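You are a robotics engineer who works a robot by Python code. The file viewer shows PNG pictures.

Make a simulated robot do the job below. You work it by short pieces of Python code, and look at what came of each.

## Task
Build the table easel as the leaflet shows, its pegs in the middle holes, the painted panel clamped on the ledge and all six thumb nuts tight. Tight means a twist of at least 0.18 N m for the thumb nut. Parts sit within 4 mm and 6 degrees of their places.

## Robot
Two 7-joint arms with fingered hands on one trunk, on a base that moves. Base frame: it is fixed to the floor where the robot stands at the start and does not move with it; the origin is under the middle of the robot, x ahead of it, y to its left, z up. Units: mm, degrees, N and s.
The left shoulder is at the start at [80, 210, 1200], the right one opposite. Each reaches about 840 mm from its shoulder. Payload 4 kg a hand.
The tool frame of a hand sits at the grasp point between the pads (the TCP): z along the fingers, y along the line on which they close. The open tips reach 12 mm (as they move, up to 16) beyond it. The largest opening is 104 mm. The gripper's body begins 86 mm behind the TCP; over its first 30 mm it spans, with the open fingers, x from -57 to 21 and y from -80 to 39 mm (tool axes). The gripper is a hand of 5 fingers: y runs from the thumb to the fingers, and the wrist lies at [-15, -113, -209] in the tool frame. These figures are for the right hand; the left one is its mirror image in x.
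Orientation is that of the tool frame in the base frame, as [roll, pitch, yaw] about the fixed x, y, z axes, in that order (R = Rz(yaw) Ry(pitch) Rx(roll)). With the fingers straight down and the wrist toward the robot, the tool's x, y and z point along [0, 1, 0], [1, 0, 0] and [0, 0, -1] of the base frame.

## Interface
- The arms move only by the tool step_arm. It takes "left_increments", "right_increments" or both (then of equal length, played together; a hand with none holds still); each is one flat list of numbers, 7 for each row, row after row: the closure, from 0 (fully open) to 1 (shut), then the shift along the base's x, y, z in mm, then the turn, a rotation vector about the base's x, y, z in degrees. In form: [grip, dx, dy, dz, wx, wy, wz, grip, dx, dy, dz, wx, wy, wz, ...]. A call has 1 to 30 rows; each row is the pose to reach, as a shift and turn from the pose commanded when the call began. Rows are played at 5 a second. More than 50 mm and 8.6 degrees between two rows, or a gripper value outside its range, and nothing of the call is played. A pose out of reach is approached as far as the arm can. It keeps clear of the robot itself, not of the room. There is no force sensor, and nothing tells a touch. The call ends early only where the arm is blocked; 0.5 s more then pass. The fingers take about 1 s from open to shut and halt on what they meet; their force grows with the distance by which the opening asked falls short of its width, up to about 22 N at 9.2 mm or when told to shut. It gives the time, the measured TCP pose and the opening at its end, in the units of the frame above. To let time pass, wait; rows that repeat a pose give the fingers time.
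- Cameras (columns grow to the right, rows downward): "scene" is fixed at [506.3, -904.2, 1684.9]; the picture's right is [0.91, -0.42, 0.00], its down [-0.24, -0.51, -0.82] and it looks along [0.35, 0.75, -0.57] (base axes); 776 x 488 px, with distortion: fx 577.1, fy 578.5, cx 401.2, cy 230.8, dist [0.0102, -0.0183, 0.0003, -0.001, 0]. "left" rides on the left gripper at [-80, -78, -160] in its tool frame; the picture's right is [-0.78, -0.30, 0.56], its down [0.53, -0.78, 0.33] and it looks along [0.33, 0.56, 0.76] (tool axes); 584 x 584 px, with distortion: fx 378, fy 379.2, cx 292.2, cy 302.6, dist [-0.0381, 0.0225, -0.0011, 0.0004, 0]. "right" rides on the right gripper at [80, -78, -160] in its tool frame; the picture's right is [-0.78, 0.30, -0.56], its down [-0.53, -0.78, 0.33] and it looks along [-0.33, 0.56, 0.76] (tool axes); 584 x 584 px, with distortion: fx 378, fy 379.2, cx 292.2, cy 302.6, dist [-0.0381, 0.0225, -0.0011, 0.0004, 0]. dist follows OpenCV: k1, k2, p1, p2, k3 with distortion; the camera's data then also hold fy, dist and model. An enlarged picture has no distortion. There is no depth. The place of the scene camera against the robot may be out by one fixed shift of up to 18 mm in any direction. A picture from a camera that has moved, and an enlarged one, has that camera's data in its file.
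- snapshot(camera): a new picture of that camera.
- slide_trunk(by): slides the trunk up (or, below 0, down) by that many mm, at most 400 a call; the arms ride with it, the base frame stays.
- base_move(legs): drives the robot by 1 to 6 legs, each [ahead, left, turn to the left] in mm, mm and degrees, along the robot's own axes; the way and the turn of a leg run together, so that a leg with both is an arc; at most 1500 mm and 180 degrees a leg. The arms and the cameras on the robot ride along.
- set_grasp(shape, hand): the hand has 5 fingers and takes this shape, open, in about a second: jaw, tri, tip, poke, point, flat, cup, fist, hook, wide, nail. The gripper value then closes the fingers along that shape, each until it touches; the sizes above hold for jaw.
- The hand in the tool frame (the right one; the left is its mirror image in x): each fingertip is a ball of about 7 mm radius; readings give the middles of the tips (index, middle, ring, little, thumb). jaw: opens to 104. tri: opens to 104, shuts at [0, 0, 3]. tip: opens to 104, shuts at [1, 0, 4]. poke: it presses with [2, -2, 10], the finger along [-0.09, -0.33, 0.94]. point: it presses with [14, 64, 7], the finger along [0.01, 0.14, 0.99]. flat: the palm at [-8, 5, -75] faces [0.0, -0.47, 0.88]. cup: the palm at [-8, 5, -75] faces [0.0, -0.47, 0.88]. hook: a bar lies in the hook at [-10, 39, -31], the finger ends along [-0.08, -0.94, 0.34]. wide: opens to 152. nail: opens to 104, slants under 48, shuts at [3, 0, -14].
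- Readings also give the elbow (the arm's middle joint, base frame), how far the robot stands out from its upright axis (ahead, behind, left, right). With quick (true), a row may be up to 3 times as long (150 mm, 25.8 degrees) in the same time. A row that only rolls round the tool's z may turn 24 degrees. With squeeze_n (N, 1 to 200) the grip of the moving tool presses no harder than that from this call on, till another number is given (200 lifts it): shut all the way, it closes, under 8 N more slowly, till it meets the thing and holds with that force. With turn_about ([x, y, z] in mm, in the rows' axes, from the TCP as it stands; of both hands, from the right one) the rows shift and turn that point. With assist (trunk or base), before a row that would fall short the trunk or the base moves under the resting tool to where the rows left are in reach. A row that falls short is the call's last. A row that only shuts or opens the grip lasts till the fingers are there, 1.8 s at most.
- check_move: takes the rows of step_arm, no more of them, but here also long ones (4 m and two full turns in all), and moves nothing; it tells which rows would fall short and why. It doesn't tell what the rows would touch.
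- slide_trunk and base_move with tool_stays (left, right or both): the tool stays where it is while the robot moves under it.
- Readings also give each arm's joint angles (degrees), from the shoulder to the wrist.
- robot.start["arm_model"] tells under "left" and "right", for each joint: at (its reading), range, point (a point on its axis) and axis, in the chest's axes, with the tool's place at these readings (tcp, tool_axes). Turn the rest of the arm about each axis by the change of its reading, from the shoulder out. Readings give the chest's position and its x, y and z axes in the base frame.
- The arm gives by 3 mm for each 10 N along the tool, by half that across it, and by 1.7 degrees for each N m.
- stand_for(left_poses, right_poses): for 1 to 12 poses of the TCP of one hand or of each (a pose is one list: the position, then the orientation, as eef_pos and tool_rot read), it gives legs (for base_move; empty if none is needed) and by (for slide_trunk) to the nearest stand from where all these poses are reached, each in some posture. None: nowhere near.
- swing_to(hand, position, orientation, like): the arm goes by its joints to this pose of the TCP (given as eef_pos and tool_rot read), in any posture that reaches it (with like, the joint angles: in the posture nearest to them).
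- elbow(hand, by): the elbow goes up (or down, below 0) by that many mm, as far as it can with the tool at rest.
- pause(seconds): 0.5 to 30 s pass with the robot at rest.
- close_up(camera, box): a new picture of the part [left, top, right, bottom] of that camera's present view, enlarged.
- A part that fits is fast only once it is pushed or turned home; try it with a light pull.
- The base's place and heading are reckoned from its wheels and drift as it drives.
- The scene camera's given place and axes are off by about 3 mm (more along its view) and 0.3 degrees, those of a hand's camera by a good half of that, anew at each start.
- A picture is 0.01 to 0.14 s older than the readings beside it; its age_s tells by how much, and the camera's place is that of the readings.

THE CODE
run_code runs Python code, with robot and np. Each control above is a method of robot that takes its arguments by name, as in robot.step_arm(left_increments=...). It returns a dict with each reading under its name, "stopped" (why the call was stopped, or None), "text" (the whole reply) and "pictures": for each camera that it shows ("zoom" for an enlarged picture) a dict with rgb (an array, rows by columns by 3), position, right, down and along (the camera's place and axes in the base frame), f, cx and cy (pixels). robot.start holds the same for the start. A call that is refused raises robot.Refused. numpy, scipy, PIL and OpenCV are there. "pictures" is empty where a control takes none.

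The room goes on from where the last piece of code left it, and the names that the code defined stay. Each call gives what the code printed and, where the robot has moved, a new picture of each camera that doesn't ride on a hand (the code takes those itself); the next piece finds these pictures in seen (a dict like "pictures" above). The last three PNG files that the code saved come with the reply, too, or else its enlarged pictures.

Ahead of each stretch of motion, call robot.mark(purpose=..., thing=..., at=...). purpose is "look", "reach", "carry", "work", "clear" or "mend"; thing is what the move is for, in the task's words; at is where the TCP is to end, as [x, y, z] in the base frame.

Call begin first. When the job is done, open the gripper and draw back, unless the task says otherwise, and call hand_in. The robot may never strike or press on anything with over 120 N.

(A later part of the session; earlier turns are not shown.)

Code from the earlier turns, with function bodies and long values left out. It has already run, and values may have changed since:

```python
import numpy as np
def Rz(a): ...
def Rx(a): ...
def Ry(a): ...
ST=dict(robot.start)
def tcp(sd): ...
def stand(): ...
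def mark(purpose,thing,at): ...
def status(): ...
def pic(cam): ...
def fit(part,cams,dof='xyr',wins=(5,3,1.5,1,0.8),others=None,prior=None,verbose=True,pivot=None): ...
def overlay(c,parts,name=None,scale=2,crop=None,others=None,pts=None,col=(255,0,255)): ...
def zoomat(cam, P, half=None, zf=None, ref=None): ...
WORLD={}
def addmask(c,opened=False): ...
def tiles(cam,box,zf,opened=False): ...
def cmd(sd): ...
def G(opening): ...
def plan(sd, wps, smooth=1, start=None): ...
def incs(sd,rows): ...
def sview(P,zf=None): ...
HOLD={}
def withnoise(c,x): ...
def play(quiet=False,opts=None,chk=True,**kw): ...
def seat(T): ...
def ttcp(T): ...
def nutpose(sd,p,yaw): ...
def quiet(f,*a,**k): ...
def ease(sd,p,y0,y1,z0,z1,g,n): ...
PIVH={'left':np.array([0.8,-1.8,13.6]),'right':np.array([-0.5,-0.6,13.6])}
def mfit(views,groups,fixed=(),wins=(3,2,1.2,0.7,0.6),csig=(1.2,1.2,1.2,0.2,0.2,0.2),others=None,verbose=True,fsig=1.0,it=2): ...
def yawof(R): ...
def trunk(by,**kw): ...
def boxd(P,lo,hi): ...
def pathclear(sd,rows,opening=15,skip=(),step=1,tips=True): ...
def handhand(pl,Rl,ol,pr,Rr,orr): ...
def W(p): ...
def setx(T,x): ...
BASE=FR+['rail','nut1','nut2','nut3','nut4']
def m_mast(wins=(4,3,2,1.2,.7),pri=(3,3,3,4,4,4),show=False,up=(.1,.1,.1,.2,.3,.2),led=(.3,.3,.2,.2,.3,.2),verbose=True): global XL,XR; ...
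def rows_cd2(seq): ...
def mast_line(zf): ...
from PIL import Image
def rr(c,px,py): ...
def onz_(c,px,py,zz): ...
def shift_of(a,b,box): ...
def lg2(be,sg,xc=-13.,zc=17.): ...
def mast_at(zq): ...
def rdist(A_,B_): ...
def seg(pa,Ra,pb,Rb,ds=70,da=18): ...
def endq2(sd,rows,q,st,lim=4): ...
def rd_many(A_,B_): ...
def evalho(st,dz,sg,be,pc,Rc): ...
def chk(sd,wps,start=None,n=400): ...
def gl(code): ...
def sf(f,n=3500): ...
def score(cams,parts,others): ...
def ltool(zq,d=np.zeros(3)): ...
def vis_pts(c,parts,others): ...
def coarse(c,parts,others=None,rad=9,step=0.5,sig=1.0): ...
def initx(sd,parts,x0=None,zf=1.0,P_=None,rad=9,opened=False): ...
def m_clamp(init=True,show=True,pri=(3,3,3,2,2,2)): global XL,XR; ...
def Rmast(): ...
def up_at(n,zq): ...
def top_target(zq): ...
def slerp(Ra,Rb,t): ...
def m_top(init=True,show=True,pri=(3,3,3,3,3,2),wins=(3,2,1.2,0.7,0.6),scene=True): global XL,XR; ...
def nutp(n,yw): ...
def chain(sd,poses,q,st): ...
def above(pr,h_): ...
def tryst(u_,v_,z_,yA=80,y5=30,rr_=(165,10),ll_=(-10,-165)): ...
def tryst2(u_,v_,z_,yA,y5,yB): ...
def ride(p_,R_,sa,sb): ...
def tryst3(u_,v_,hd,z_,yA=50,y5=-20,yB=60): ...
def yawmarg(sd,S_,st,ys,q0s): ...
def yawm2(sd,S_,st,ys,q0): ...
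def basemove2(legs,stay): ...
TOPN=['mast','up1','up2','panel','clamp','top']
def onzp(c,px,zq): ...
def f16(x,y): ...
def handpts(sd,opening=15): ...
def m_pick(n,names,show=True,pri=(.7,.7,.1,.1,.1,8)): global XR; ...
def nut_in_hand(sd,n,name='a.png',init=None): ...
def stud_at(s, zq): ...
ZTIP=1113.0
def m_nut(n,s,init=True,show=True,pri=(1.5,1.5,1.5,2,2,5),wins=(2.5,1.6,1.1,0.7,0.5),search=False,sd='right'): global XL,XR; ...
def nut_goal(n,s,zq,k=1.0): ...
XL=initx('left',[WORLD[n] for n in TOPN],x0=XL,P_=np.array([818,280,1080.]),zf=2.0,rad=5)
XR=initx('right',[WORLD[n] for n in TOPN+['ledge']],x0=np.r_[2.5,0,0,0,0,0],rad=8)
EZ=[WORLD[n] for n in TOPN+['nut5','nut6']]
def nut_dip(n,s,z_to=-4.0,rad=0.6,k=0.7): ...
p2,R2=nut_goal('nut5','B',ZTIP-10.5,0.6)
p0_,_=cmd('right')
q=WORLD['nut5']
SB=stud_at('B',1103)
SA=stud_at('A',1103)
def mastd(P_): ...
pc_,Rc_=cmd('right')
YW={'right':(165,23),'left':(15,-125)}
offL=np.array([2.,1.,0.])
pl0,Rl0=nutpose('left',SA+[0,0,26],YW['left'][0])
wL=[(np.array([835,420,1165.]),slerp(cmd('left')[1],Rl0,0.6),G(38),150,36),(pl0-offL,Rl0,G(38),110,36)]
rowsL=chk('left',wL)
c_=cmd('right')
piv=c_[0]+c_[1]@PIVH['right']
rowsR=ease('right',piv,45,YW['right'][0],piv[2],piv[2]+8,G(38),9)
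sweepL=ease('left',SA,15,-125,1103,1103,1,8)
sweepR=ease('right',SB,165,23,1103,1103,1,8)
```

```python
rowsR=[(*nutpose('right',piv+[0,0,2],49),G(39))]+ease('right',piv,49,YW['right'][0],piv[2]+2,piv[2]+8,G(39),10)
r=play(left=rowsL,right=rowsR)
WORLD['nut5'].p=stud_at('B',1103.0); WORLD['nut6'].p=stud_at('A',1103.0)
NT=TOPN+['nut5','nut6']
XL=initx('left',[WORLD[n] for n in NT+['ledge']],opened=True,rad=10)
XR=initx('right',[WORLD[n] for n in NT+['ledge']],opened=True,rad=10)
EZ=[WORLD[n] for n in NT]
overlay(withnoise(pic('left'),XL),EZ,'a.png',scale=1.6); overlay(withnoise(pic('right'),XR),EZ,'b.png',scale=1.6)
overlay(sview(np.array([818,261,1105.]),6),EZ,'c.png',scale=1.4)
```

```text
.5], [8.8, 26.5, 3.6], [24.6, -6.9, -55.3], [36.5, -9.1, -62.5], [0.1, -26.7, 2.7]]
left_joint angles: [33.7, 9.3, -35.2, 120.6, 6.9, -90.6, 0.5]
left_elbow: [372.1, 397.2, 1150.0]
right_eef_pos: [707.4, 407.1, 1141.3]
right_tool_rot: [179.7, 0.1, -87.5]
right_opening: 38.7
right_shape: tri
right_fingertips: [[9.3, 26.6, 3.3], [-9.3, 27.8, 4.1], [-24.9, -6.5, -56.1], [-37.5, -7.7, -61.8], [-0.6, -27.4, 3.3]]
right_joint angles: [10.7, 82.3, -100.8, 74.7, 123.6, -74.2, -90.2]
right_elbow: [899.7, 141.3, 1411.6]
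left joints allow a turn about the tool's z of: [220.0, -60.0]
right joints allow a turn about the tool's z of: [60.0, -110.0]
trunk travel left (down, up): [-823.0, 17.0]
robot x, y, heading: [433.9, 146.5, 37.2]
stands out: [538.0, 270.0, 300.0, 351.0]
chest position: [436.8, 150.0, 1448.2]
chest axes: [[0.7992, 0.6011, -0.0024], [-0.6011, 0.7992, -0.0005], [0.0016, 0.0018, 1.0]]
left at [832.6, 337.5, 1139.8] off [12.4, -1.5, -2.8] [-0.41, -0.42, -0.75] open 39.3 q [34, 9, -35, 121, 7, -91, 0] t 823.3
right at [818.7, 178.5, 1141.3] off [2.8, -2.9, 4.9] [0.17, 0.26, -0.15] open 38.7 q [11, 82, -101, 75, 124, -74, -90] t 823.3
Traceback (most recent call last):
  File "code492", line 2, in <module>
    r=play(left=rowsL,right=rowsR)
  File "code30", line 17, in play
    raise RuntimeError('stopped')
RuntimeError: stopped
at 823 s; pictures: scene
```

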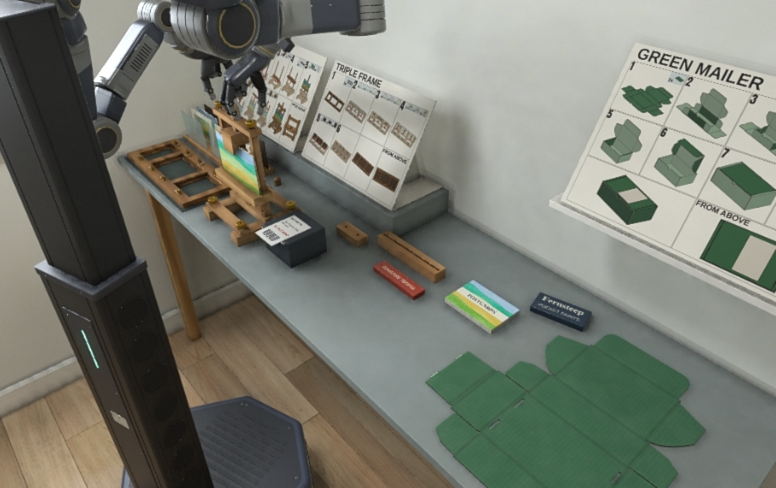

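```python
sf(play,1500)
print(ST.get('stopped'), ST['text'][:700] if 'text' in ST else list(ST.keys()))
```

```text
play (quiet=False, opts=None, chk=True, **kw) max + NULL <code object <genexpr> at 0x7f87af51bd30, file "code30", line 5> MAKE_FUNCTION kw values + NULL|self CALL GET_ITER CALL CALL n, kw items + NULL|self CALL GET_ITER sd r SWAP BUILD_MAP SWAP GET_ITER to L2 UNPACK_SEQUENCE sd, r sd, r r -1 BINARY_SUBSCR BUILD_LIST n len + NULL r CALL - * + MAP_ADD to L1 END_FOR kw sd r chk TO_BOOL to L5 n 1 bool(>) to L5 int + NULL np ceil + NULL|self n 30 / CALL CALL st robot check_move () BUILD_MAP kw items + NULL|self CALL GET_ITER sd rows SWAP BUILD_MAP SWAP GET_ITER to L4 UNPACK_SEQUENCE sd, rows sd '_increments' + incs + NULL sd, rows None None -1 BUILD_SLICE BINARY_SUBSCR None None st BUILD_SLICE BINARY_SUBSCR None None -1 BUILD_SLICE BINARY_SUBSCR CALL MAP_ADD to L3 END_FOR SWAP rows sd DICT_MERGE CALL_FUNCTION_EX 'text' BINARY_SUBSCR t 'every row is in reach' t CONTAINS_OP to L5 print + NULL t CALL RuntimeError + NULL 'not in reach; nothing moved' CALL RAISE_VARARGS int + NULL np ceil + NULL|self n 30 / CALL CALL nch np linspace + NULL|self 0 n, nch 1 + CALL round + NULL|self CALL astype + NULL|self int CALL ed zip + NULL ed None -1 BINARY_SLICE ed 1 None BINARY_SLICE CALL GET_ITER EXTENDED_ARG to L18 UNPACK_SEQUENCE a, b upd + NULL robot step_arm () BUILD_MAP kw items + NULL|self CALL GET_ITER sd rows SWAP BUILD_MAP SWAP GET_ITER to L8 UNPACK_SEQUENCE sd, rows sd '_increments' + incs + NULL sd, rows a, b BINARY_SLICE CALL MAP_ADD to L7 END_FOR SWAP rows sd DICT_MERGE opts COPY TO_
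None t: 823.3
left_eef_pos: [672.4, 562.8, 1139.8]
left_tool_rot: [179.7, 0.5, 121.9]
left_opening: 39.3
left_shape: tri
left_fingertips: [[-9.2, 26.3, 3.5], [8.8, 26.5, 3.6], [24.6, -6.9, -55.3], [36.5, -9.1, -62.5], [0.1, -26.7, 2.7]]
left_joint angles: [33.7, 9.3, -35.2, 120.6, 6.9, -90.6, 0.5]
left_elbow: [372.1, 397.2, 1150.0]
right_eef_pos: [707.4, 407.1, 1141.3]
right_tool_rot: [179.7, 0.1, -87.5]
right_opening: 38.7
right_shape: tri
right_fingertips: [[9.3, 26.6, 3.3], [-9.3, 27.8, 4.1], [-24.9, -6.5, -56.1], [-37.5, -7.7, -61.8], [-0.6, -27.4, 3.3]]
right_joint angles: [10.7, 82.3, -100.8, 74.7, 123.6, -74.2, -90.2]
right_elbow: [899.7, 141.3, 1411.6]
left joints allow a turn about the t
at 823 s; pictures: none, as the robot has not moved
```

```python
WORLD['nut5'].p=stud_at('B',1103.0); WORLD['nut6'].p=stud_at('A',1103.0)
NT=TOPN+['nut5','nut6']
XL=initx('left',[WORLD[n] for n in NT+['ledge']],opened=True,rad=10)
XR=initx('right',[WORLD[n] for n in NT+['ledge']],opened=True,rad=10)
EZ=[WORLD[n] for n in NT]
overlay(withnoise(pic('left'),XL),EZ,'a.png',scale=1.6); overlay(withnoise(pic('right'),XR),EZ,'b.png',scale=1.6)
overlay(sview(np.array([818,261,1105.]),6),EZ,'c.png',scale=1.4)
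```

```text
init left [ 0.4 -2.6  0.4  0.   0.   0. ] 6.12 1.99
  init right [-1.8  2.6 -1.2  0.   0.   0. ] 5.52 2.03
at 823 s; pictures: a.png, b.png, c.png
```

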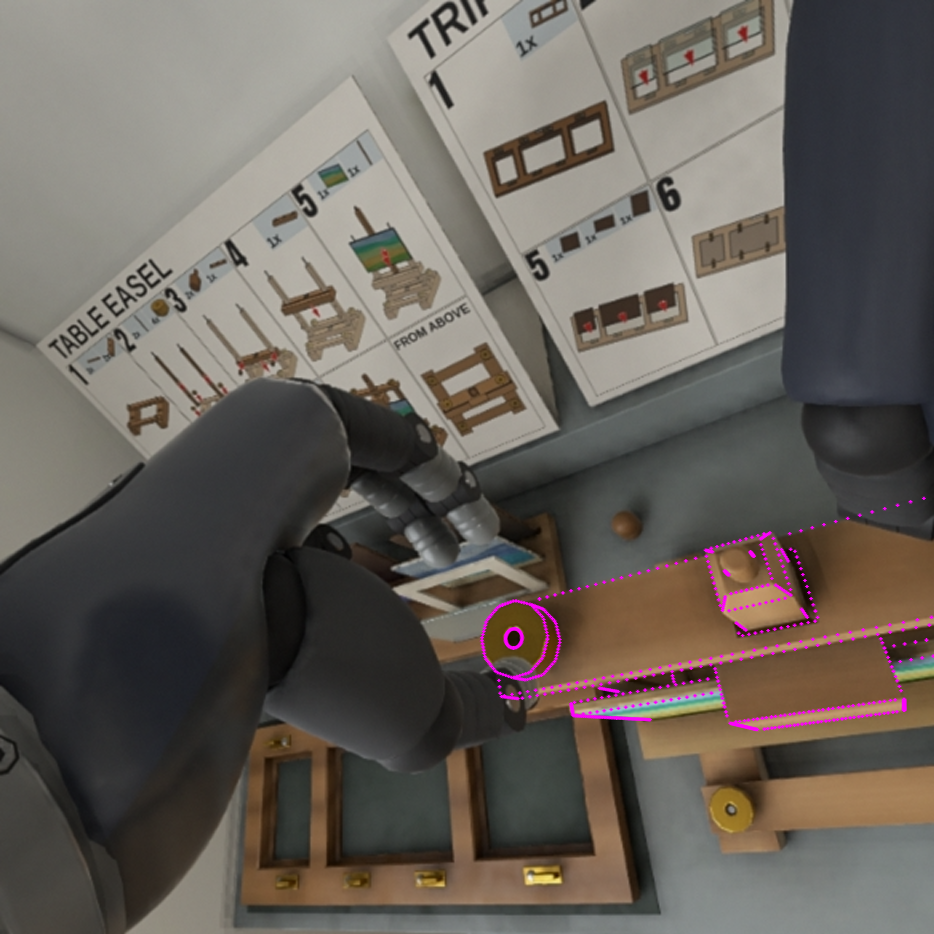

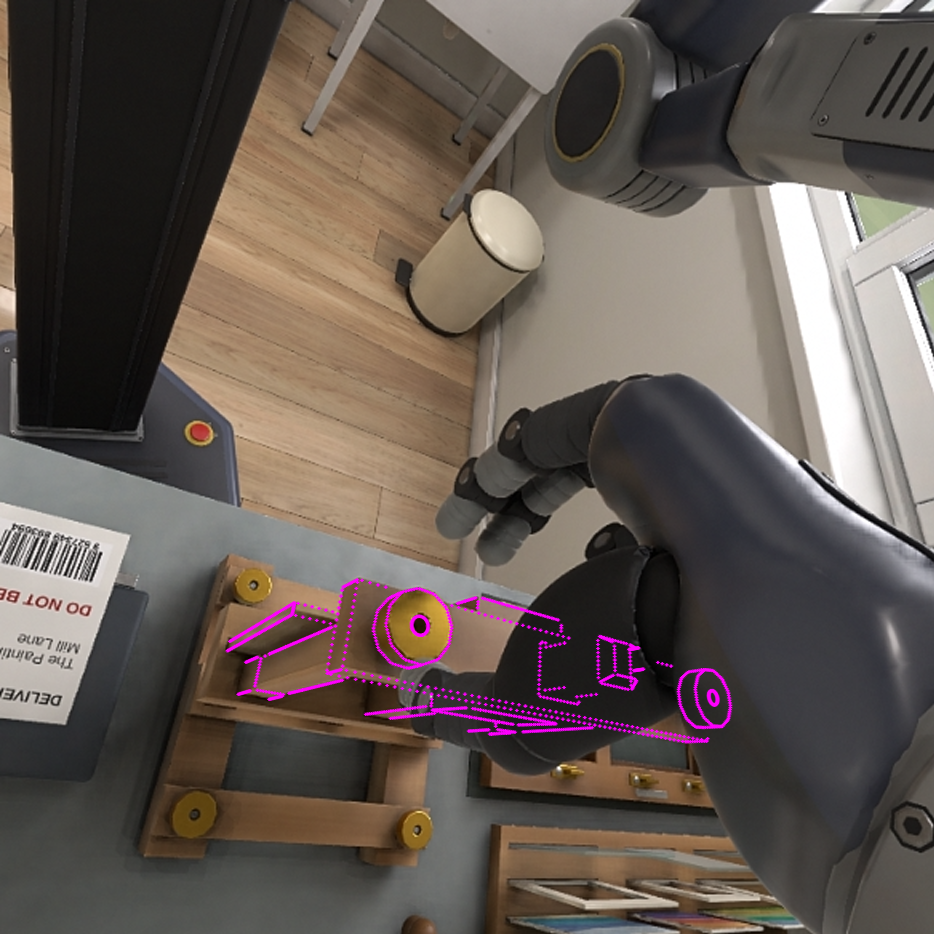

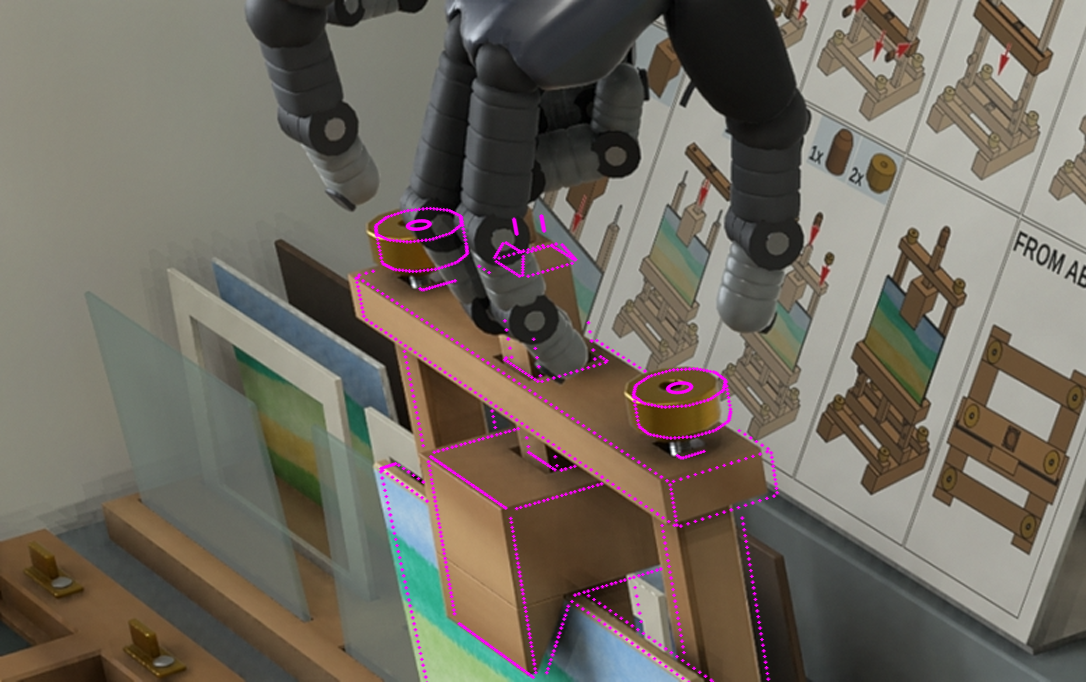

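```python
ON={'left':('nut6','A'),'right':('nut5','B')}
def tviews(opened=True,scene=True):
    vs=[]
    for sd,X in (('left',XL),('right',XR)):
        box=[150,250,584,584] if sd=='left' else [0,250,434,584]
        vs.append(setx([addmask(zoomat(sd,WORLD[ON[sd][0]].w([0,0,8]),zf=4.5),opened)]+tiles(sd,box,2.2,opened),X))
    if scene: vs.append([sview(np.array([818,261,1095.]),6),sview(np.array([818,261,900.]),5)])
    return vs
def m_turn(opened=True,show=True,wins=(2.5,1.6,1.1,0.7,0.5),rigid=2.0,verbose=False):
    global XL,XR
    vs=tviews(opened)
    # pass 1: the upper frame as one body, tilting about the sockets
    UPN=['top','mast','clamp','up1','up2','nut5','nut6','panel']
    V=mfit(vs,[(UPN,(.15,.15,.1,rigid/5,rigid/5,.5),[822.7,260.8,815])],fixed=BASE+['ledge'],wins=wins[:3],csig=(2.5,2.5,2.5,.3,.3,.3),verbose=False)
    grp=[('nut5',(.4,.4,.6,.5,.5,8),WORLD['nut5'].w([0,0,8])),('nut6',(.4,.4,.6,.5,.5,8),WORLD['nut6'].w([0,0,8])),('top',(.5,.5,.15,.15,.3,.4)),('mast',(.15,.15,.15,.2,.2,.4),WORLD['mast'].p),('clamp',(.4,.4,.2,.4,.5,.4)),('panel',(.2,.2,.2,.2,.3,.2),WORLD['panel'].p),('up1',(.1,.1,.1,.2,.2,.2)),('up2',(.1,.1,.1,.2,.2,.2)),('ledge',(.3,.3,.15,.1,.3,.1))]
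    for i,sd in enumerate(('left','right')):
        n=ON[sd][0]; q=WORLD[n]; bq=None
        for a in (0,10,20):
            q0=q.copy(); q0.R=q0.R@Rz(a)
            q1=fit(q0,[V[i][0]],'xyr',(1.5,1.0,0.6),[],(.7,.7,.7,1,1,8),False,[0,0,8]); s_=score([V[i][0]],[q1],[])
            if bq is None or s_>bq[0]: bq=(s_,q1)
        WORLD[n]=bq[1]
    V=mfit(V,grp,fixed=BASE,wins=(1.2,0.8,0.5),csig=(2.5,2.5,2.5,.3,.3,.3),verbose=verbose)
    XL=np.array(V[0][0]['x']);XR=np.array(V[1][0]['x'])
    t=WORLD['top']; print(' top',t.p.round(1),'yaw %.1f'%t.yaw(),'clamp z %.1f'%WORLD['clamp'].p[2],'mast z %.1f'%WORLD['mast'].p[2])
    for i,sd in enumerate(('left','right')):
        q=WORLD[ON[sd][0]]; p_,R_=ttcp(V[i])
        print('  ',sd,'nut',q.p.round(1),'gap %.1f'%(q.p[2]-t.p[2]-13.85),'yaw %.1f'%(q.yaw()%30),'sc',round(score([V[i][0]],[q],[])),'in hand',(R_.T@(q.p-p_)).round(1),'true-cmd',(p_-cmd(sd)[0]).round(1),'hyaw %.1f'%yawof(R_),'tilt',np.degrees(R_[:2,2]).round(1))
    if show:
        EZ=[WORLD[k] for k in NT]
        a=np.hstack([overlay(V[0][0],EZ,None,scale=1.3),overlay(V[1][0],EZ,None,scale=1.3)]); Image.fromarray(a).save('a.png')
        overlay(V[2][0],EZ,'c.png',scale=1.4)
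    return V
V_=m_turn(wins=(4,3,2),rigid=3); V_=m_turn(verbose=True)
```

```text
top [ 818.1  261.7 1085.1] yaw -0.7 clamp z 1037.1 mast z 835.3
   left nut [ 818.2  342.4 1103. ] gap 4.1 yaw 19.1 sc 57 in hand [ 4.8 -7.9 37.9] true-cmd [-6.   2.7  1.3] hyaw 14.4 tilt [ 0.7 -0.7]
   right nut [ 817.1  181.9 1103.2] gap 4.3 yaw 12.2 sc 58 in hand [-1.5 -2.8 39.1] true-cmd [-4.7  2.7  1. ] hyaw 165.3 tilt [-0. -0.]
  left [4.41, -4.89, -1.02, -0.23, -0.52, -0.11] {'nut6': (293, 0.07), 'top': (206, 0.05), 'panel': (220, 0.07), 'up2': (35, 0.02), 'ledge': (63, 0.22), 'footA': (44, 0.08), 'mast': (126, 0.14), 'clamp': (108, 0.06), 'bar2': (113, 0.15), 'nut2': (140, 0.48)}
  right [-3.74, 4.74, -3.45, 0.37, 0.22, -0.37] {'nut5': (309, 0.1), 'top': (163, 0.05), 'mast': (72, 0.04), 'clamp': (38, 0.06), 'up1': (230, 0.06), 'ledge': (363, 0.07), 'bar2': (84, 0.14), 'panel': (162, 0.14), 'footA': (42, 0.06), 'footB': (138, 0.14), 'bar1': (176, 0.26), 'rail': (202, 0.14), 'nut1': (143, 0.54), 'nut4': (134, 0.2), 'nut3': (62, 0.49)}
  scene [0.0, 0.0, 0.0, 0.0, 0.0, 0.0] {'nut5': (83, 0.19), 'nut6': (43, 0.27), 'top': (114, 0.11), 'mast': (33, 0.25), 'clamp': (173, 0.2), 'panel': (159, 0.19), 'up1': (88, 0.16), 'up2': (11, 0.14), 'ledge': (91, 0.35), 'footA': (24, 0.68), 'footB': (12, 0.47), 'bar1': (42, 0.39), 'bar2': (87, 0.44), 'rail': (82, 0.94), 'nut1': (38, 0.54), 'nut2': (40, 0.52), 'nut4': (45, 0.51)}
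   nut5 [817.02, 182.1, 1103.12] [-1.1, 0.28, 101.41] d [-0.08, 0.12, -0.08, -0.06, 0.07, 1.78] sd [0.09, 0.15, 0.11, 0.31, 0.33, 1.03]
   nut6 [818.06, 342.31, 1103.12] [-1.31, 0.28, 79.07] d [-0.08, -0.05, 0.01, -0.1, -0.04, 0.76] sd [0.1, 0.17, 0.15, 0.32, 0.37, 1.09]
   top [818.04, 261.82, 1085.19] [-0.01, -0.63, -0.71] d [-0.06, 0.03, 0.08, 0.06, -0.0, 0.05] sd [0.07, 0.13, 0.08, 0.06, 0.17, 0.03]
   mast [822.38, 261.71, 835.38] [-1.05, 0.1, 89.32] d [0.04, 0.02, 0.05, 0.02, -0.02, -0.0] sd [0.1, 0.14, 0.13, 0.04, 0.03, 0.22]
   clamp [817.73, 262.35, 1037.25] [0.36, 0.63, -0.53] d [-0.02, 0.03, 0.1, 0.27, -0.03, 0.09] sd [0.06, 0.15, 0.09, 0.18, 0.08, 0.11]
   panel [804.99, 260.75, 907.84] [-0.34, -1.64, -0.6] d [-0.12, 0.29, 0.15, 0.03, 0.01, -0.03] sd [0.08, 0.11, 0.11, 0.06, 0.05, 0.03]
   up1 [822.27, 181.07, 805.16] [-0.25, -1.0, -0.53] d [-0.05, 0.0, -0.02, 0.01, 0.03, -0.02] sd [0.09, 0.1, 0.1, 0.04, 0.03, 0.18]
   up2 [823.37, 341.0, 804.36] [-0.34, -0.99, 0.0] d [0.01, 0.0, 0.0, -0.05, -0.0, -0.0] sd [0.1, 0.1, 0.1, 0.18, 0.07, 0.2]
   ledge [821.5, 260.65, 903.69] [-0.42, -2.51, -0.2] d [-0.03, 0.0, -0.05, -0.09, -0.02, 0.04] sd [0.06, 0.07, 0.11, 0.06, 0.14, 0.04]
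 top [ 818.   261.8 1085.2] yaw -0.7 clamp z 1037.2 mast z 835.4
   left nut [ 818.1  342.3 1103.1] gap 4.1 yaw 19.1 sc 57 in hand [ 4.8 -8.  37.8] true-cmd [-6.1  2.7  1.3] hyaw 14.5 tilt [ 0.7 -0.7]
   right nut [ 817.   182.1 1103.1] gap 4.1 yaw 11.4 sc 60 in hand [-1.5 -2.8 39.2] true-cmd [-4.8  2.9  1. ] hyaw 165.3 tilt [ 0.  -0.1]
at 823 s; pictures: a.png, c.png
```

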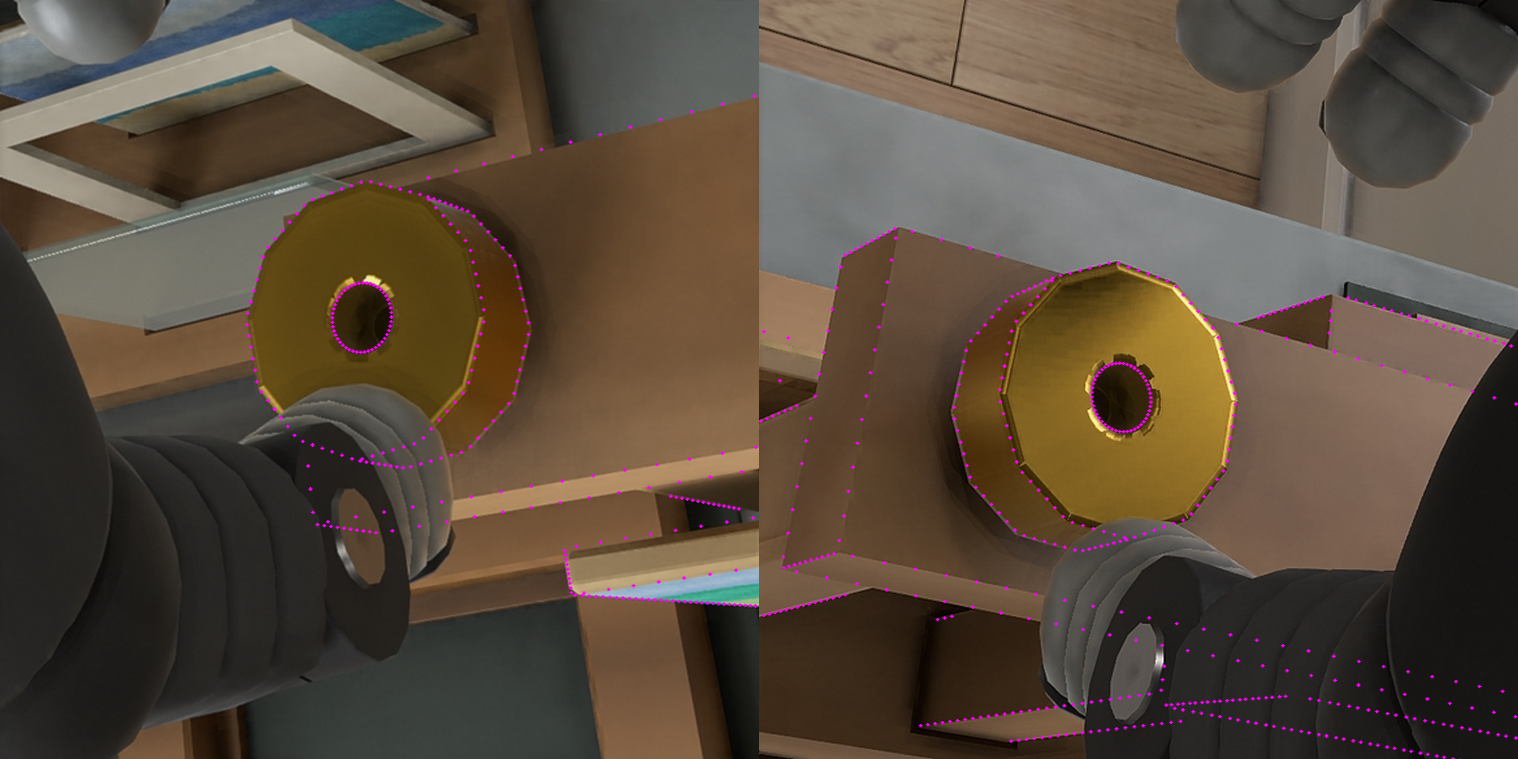

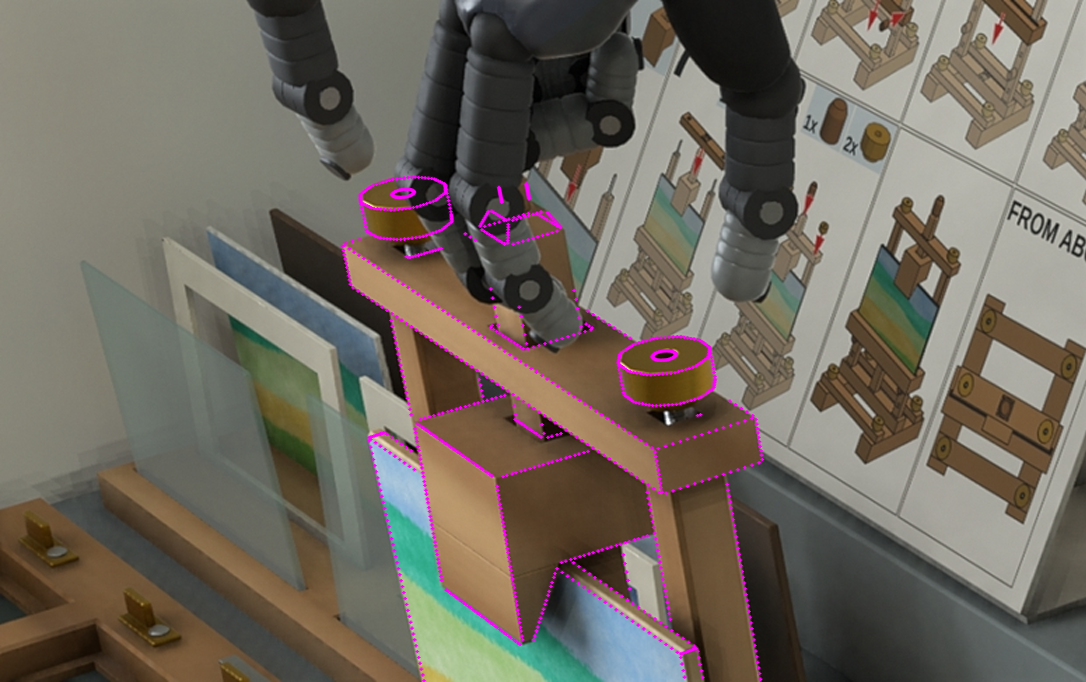

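```python
seat(V_[0]); seat(V_[1])
YW={'right':(165,23),'left':(15,-125)}
def t_down(sq=11,dz=-0.4,g=36):
    K={}
    for sd in ON:
        q=WORLD[ON[sd][0]]; z_=max(q.p[2]+dz,WORLD['top'].p[2]+13.85+0.4)
        p_,R_=nutpose(sd,np.r_[q.p[:2],z_],YW[sd][0]); h_=cmd(sd)[0][2]-p_[2]
        rows=[]
        if h_>16: rows+=[(p_+[0,0,16],R_,G(g)),(p_+[0,0,9],R_,G(g))]
        rows+=[(p_+[0,0,2.5],R_,G(g)),(p_,R_,G(g)),(p_,R_,1.0),(p_,R_,1.0)]
        K[sd]=rows
    return play(opts=dict(squeeze_n=sq),quiet=True,**K)
def tips(): print('  tips',{sd:[ST[sd+'_fingertips'][i] for i in (0,1,4)] for sd in ON},[ST[sd+'_opening'] for sd in ON],'t',ST['t'])
mark('work','thumb nuts',nutpose('right',WORLD['nut5'].p,165)[0])
r=t_down(); tips()
V_=m_turn(opened=False)
```

```text
seat left [-6.13  2.56  1.3 ] [-0.32 -0.28  0.21]
seat right [-4.84  2.75  0.98] [-0.22 -0.28  0.43]
  tips {'left': [[-9.0, 14.2, 3.8], [9.2, 15.2, 2.4], [-0.2, -17.6, 3.8]], 'right': [[8.3, 13.2, 4.2], [-9.2, 16.1, 4.0], [-0.6, -18.6, 2.5]]} [18.5, 17.6] t 826.6
 top [ 818.   262.8 1085.2] yaw -1.0 clamp z 1037.2 mast z 835.4
   left nut [ 818.4  343.  1103.2] gap 4.1 yaw 18.7 sc 54 in hand [ 1.  -1.8 12.8] true-cmd [ 0.4  0.6 -0.4] hyaw 15.1 tilt [-0.1 -0.3]
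   right nut [ 816.6  184.2 1102.9] gap 3.8 yaw 25.1 sc 45 in hand [-2.7  1.2 13.7] true-cmd [ 0.8 -0.4  0.3] hyaw 165.2 tilt [ 0.  -0.1]
at 827 s; pictures: scene, a.png, c.png
```

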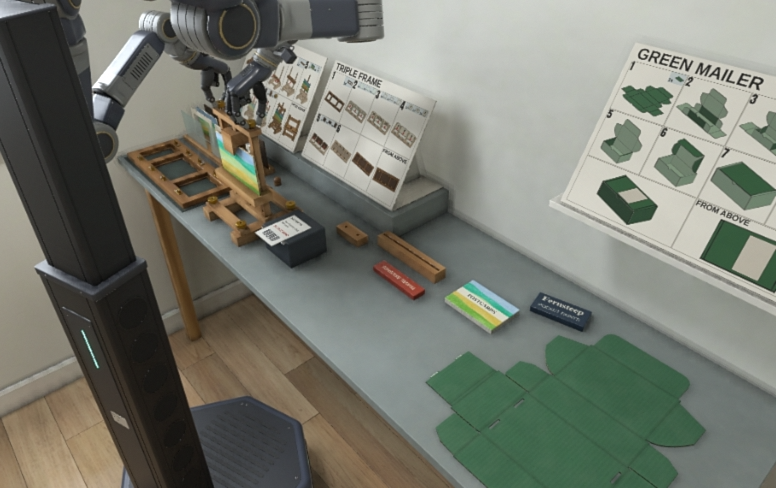

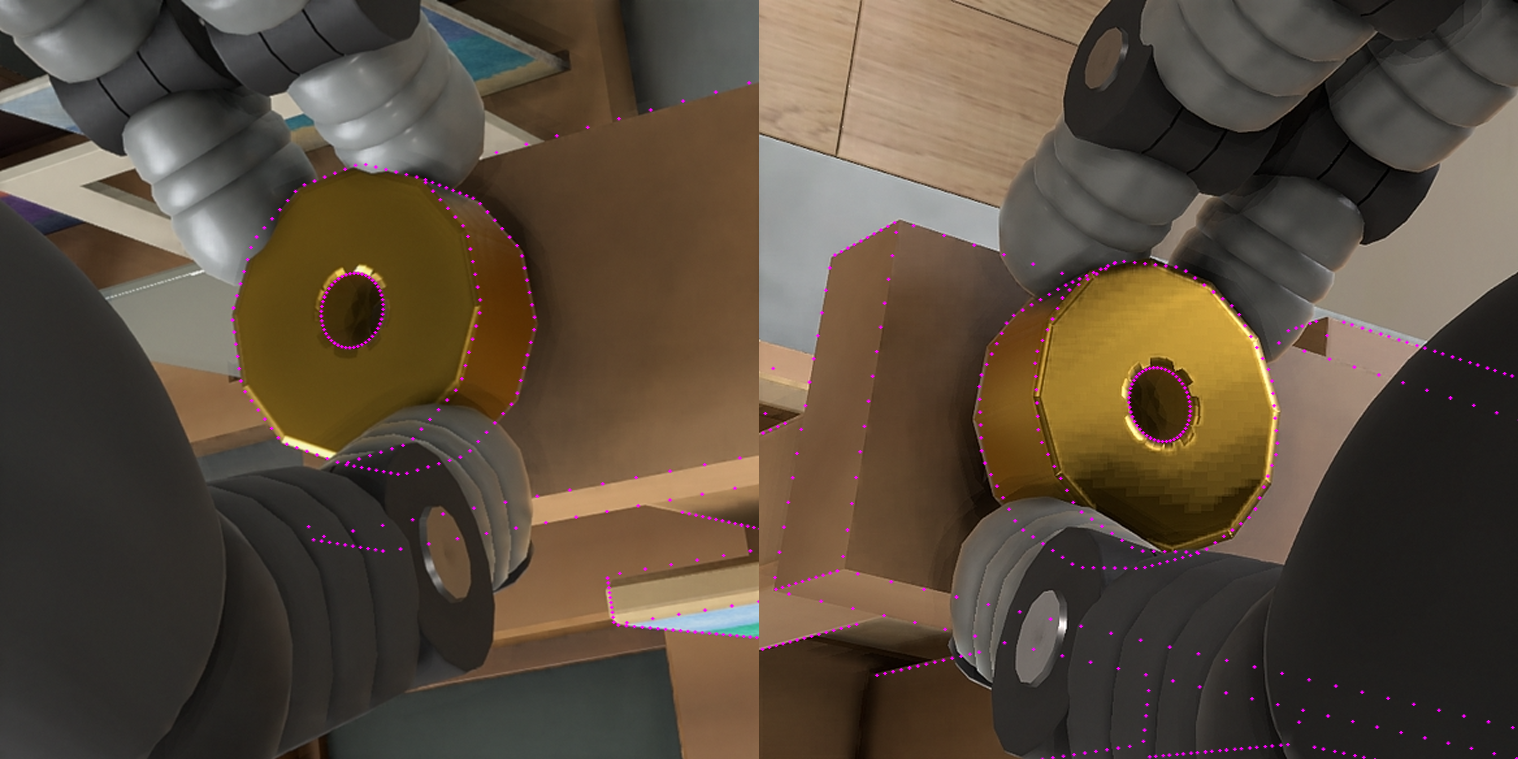

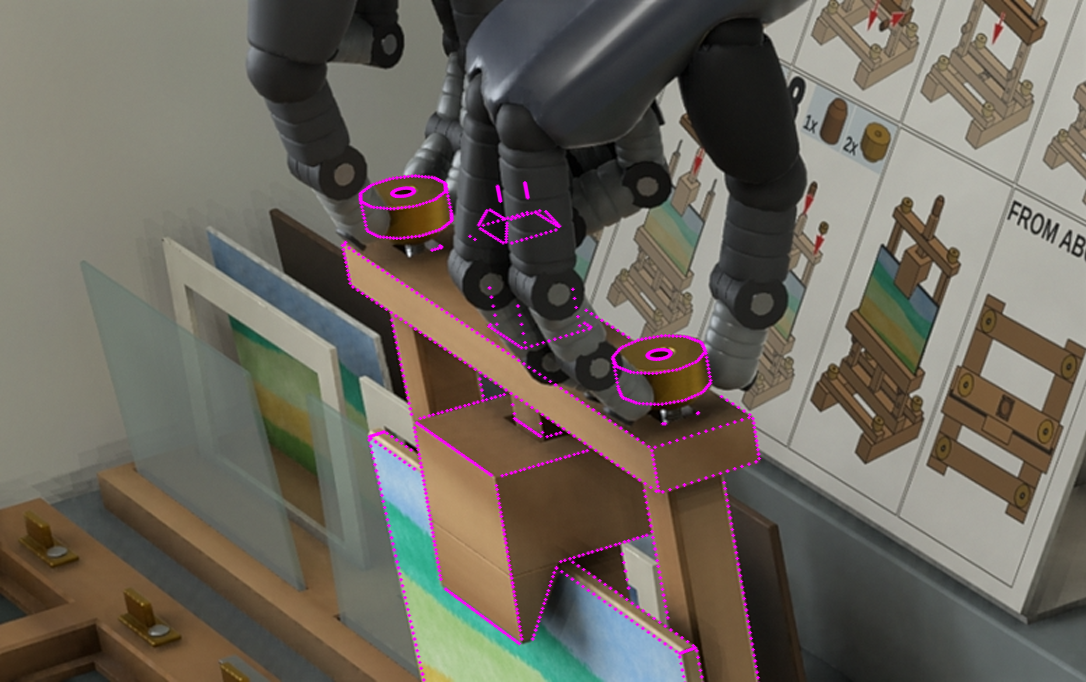

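```python
NOM={'left':np.array([823.4,341.0]),'right':np.array([822.3,180.9])}
PIVH['right']=np.array([-1.7,0.1,13.6]); PIVH['left']=np.array([0.9,-1.8,13.6])
TT={'left':0.,'right':0.}
def t_turn(goal,y1=None,sq=11,n=13,sides=('left','right'),pitch=1.05):
    K={}
    for sd in sides:
        p_,R_=cmd(sd); piv=p_+R_@PIVH[sd]; y0=yawof(R_); ye=YW[sd][1] if y1 is None else y1[sd]
        zt=max(piv[2]-pitch*(y0-ye)/360,WORLD['top'].p[2]+13.85+0.3)
        rows=ease(sd,piv,y0,ye,piv[2],zt,1.0,n)
        d=np.r_[goal[sd]-piv[:2],0] if goal else np.zeros(3)
        K[sd]=[(a+d*min(1,(i+1)/4),b,g) for i,(a,b,g) in enumerate(rows)]
        TT[sd]+=y0-ye
    return play(opts=dict(squeeze_n=sq),quiet=True,**K)
sf(yawof,300)
goal={sd:NOM[sd]+np.array([-1.8,0.4]) for sd in ON}
r=t_turn(goal); tips()
def pre_meas(dyaw=None):
    # move the model of the upper frame to where the hands are
    d=np.mean([(cmd(sd)[0]+cmd(sd)[1]@PIVH[sd])[:2]-WORLD[ON[sd][0]].p[:2] for sd in ON],0)
    D=Ry(np.degrees(d[0]/290))@Rx(-np.degrees(d[1]/290)); 
    for k in ['top','mast','clamp','up1','up2','nut5','nut6','panel']:
        q=WORLD[k]; s_=np.r_[d*(q.p[2]-815)/290,0]
        q.p=q.p+s_
        if k in ('mast','up1','up2','panel'): q.R=D@q.R
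pre_meas()
XL=initx('left',[WORLD[n] for n in BASE+['ledge']],x0=np.r_[tcp('left')[1].T@(cmd('left')[0]-tcp('left')[0]),0,0,0],rad=5)
XR=initx('right',[WORLD[n] for n in BASE+['ledge']],x0=np.r_[tcp('right')[1].T@(cmd('right')[0]-tcp('right')[0]),0,0,0],rad=5)
V_=m_turn(opened=False,wins=(4,3,2),rigid=3)
```

```text
yawof (R) np degrees + NULL|self np arctan2 + NULL|self R (1, 1) BINARY_SUBSCR R (0, 1) BINARY_SUBSCR CALL CALL RETURN_VALUE

  tips {'left': [[-9.6, 12.0, 3.6], [9.1, 14.5, 3.0], [-1.0, -17.5, 2.7]], 'right': [[8.7, 12.9, 2.9], [-9.2, 16.1, 4.0], [0.2, -17.0, 3.0]]} [17.4, 17.0] t 830.0
  init left [-5.6  3.8 -1.   0.   0.   0. ] 4.9 1.84
  init right [ 1.4 -2.5 -2.9  0.   0.   0. ] 6.27 2.78
 top [ 819.8  262.5 1085. ] yaw -0.5 clamp z 1037.2 mast z 835.4
   left nut [ 819.8  342.3 1102.9] gap 4.0 yaw 2.3 sc 57 in hand [ 0.8 -2.  13.5] true-cmd [-1.9  0.8  0.5] hyaw -125.1 tilt [ 0.5 -0.4]
   right nut [ 819.7  182.3 1102.8] gap 3.9 yaw 18.5 sc 54 in hand [-1.5  1.2 12.9] true-cmd [-1.8  0.5 -0.2] hyaw 22.9 tilt [ 0.7 -0.6]
at 830 s; pictures: scene, a.png, c.png
```

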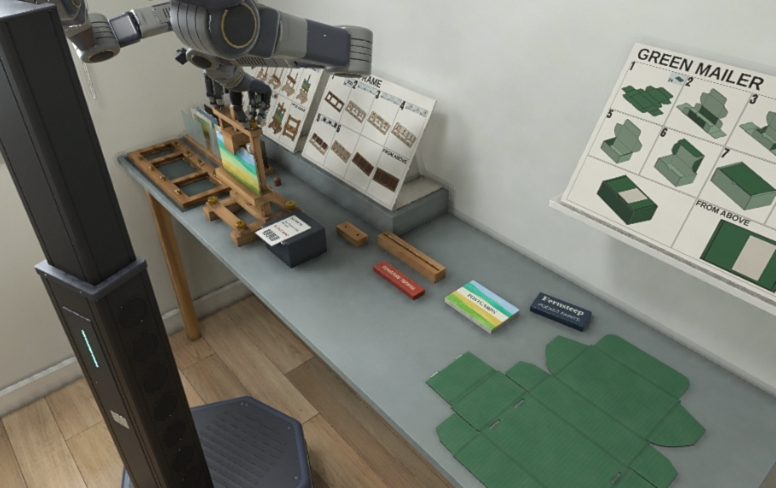

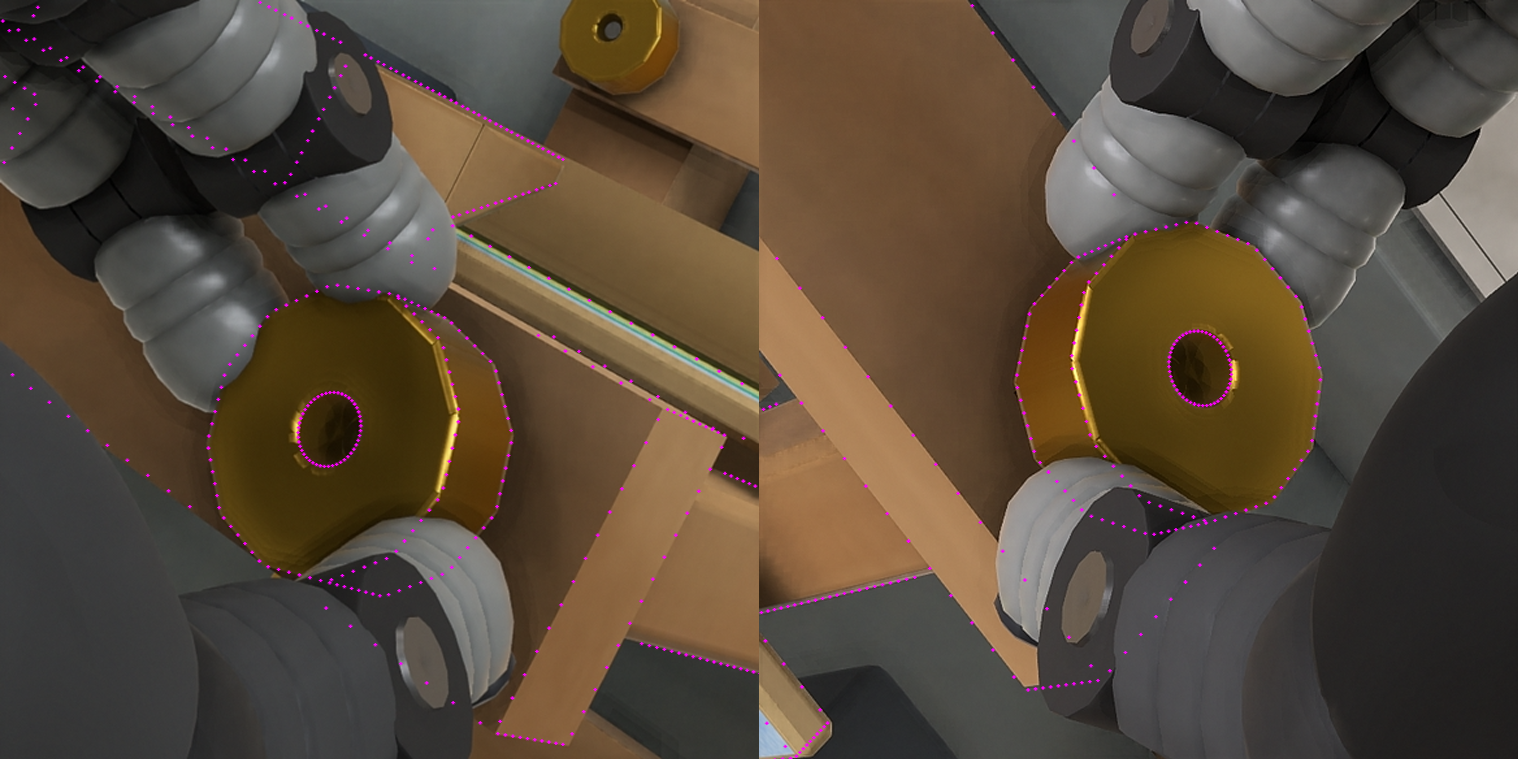

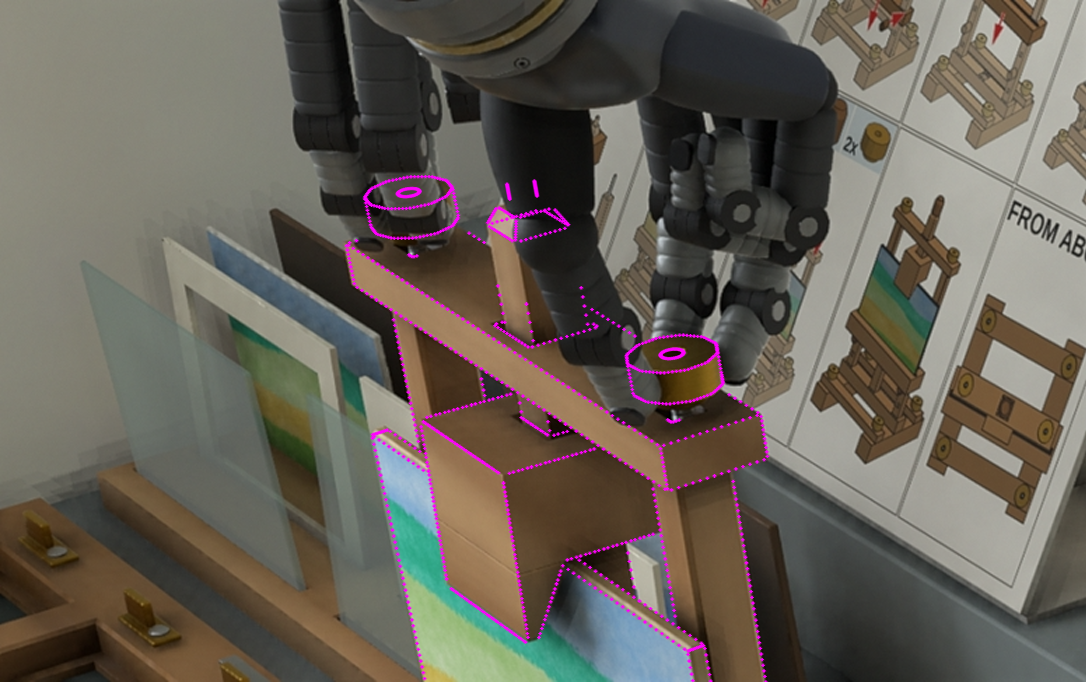

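```python
def t_back(lift=5,g=39,n=9,sides=('left','right')):
    K={}
    for sd in sides:
        p_,R_=cmd(sd); piv=p_+R_@PIVH[sd]; y0=yawof(R_)
        K[sd]=[(p_,R_,G(g)),(p_+[0,0,lift*0.6],R_,G(g))]+ease(sd,piv,y0,YW[sd][0],piv[2]+lift*0.8,piv[2]+lift,G(g),n)
    return play(quiet=True,**K)
r=t_back(); tips()
def xinit():
    global XL,XR
    XL=quiet(initx,'left',[WORLD[n] for n in BASE+['ledge']],x0=np.r_[tcp('left')[1].T@(cmd('left')[0]-tcp('left')[0]),0,0,0],rad=5,opened=True)
    XR=quiet(initx,'right',[WORLD[n] for n in BASE+['ledge']],x0=np.r_[tcp('right')[1].T@(cmd('right')[0]-tcp('right')[0]),0,0,0],rad=5,opened=True)
xinit()
V_=m_turn(wins=(4,3,2),rigid=3); V_=m_turn()
```

```text
tips {'left': [[-8.9, 26.4, 4.2], [8.8, 26.5, 3.7], [0.4, -28.2, 2.8]], 'right': [[8.6, 27.2, 4.1], [-8.1, 27.2, 3.9], [0.5, -28.6, 2.8]]} [38.7, 39.6] t 834.3
 top [ 819.6  262.6 1085.1] yaw -0.5 clamp z 1037.2 mast z 835.4
   left nut [ 819.4  342.1 1103. ] gap 4.1 yaw 2.4 sc 71 in hand [ 1.  -3.7 18.8] true-cmd [-0.5  1.1  0.8] hyaw 15.2 tilt [0.3 0. ]
   right nut [ 819.2  181.9 1102.8] gap 3.9 yaw 18.4 sc 60 in hand [-1.5  1.2 17.3] true-cmd [-0.4  0.5 -0.8] hyaw 164.9 tilt [0.3 0.1]
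 top [ 819.5  262.5 1085.1] yaw -0.4 clamp z 1037.3 mast z 835.5
   left nut [ 819.2  342.1 1103. ] gap 4.1 yaw 2.4 sc 71 in hand [ 1.  -3.7 18.7] true-cmd [-0.6  1.1  0.8] hyaw 15.2 tilt [0.3 0.1]
   right nut [ 819.1  181.8 1102.8] gap 3.8 yaw 18.1 sc 59 in hand [-1.5  1.2 17.2] true-cmd [-0.4  0.3 -0.8] hyaw 165.0 tilt [0.3 0.1]
at 834 s; pictures: scene, a.png, c.png
```

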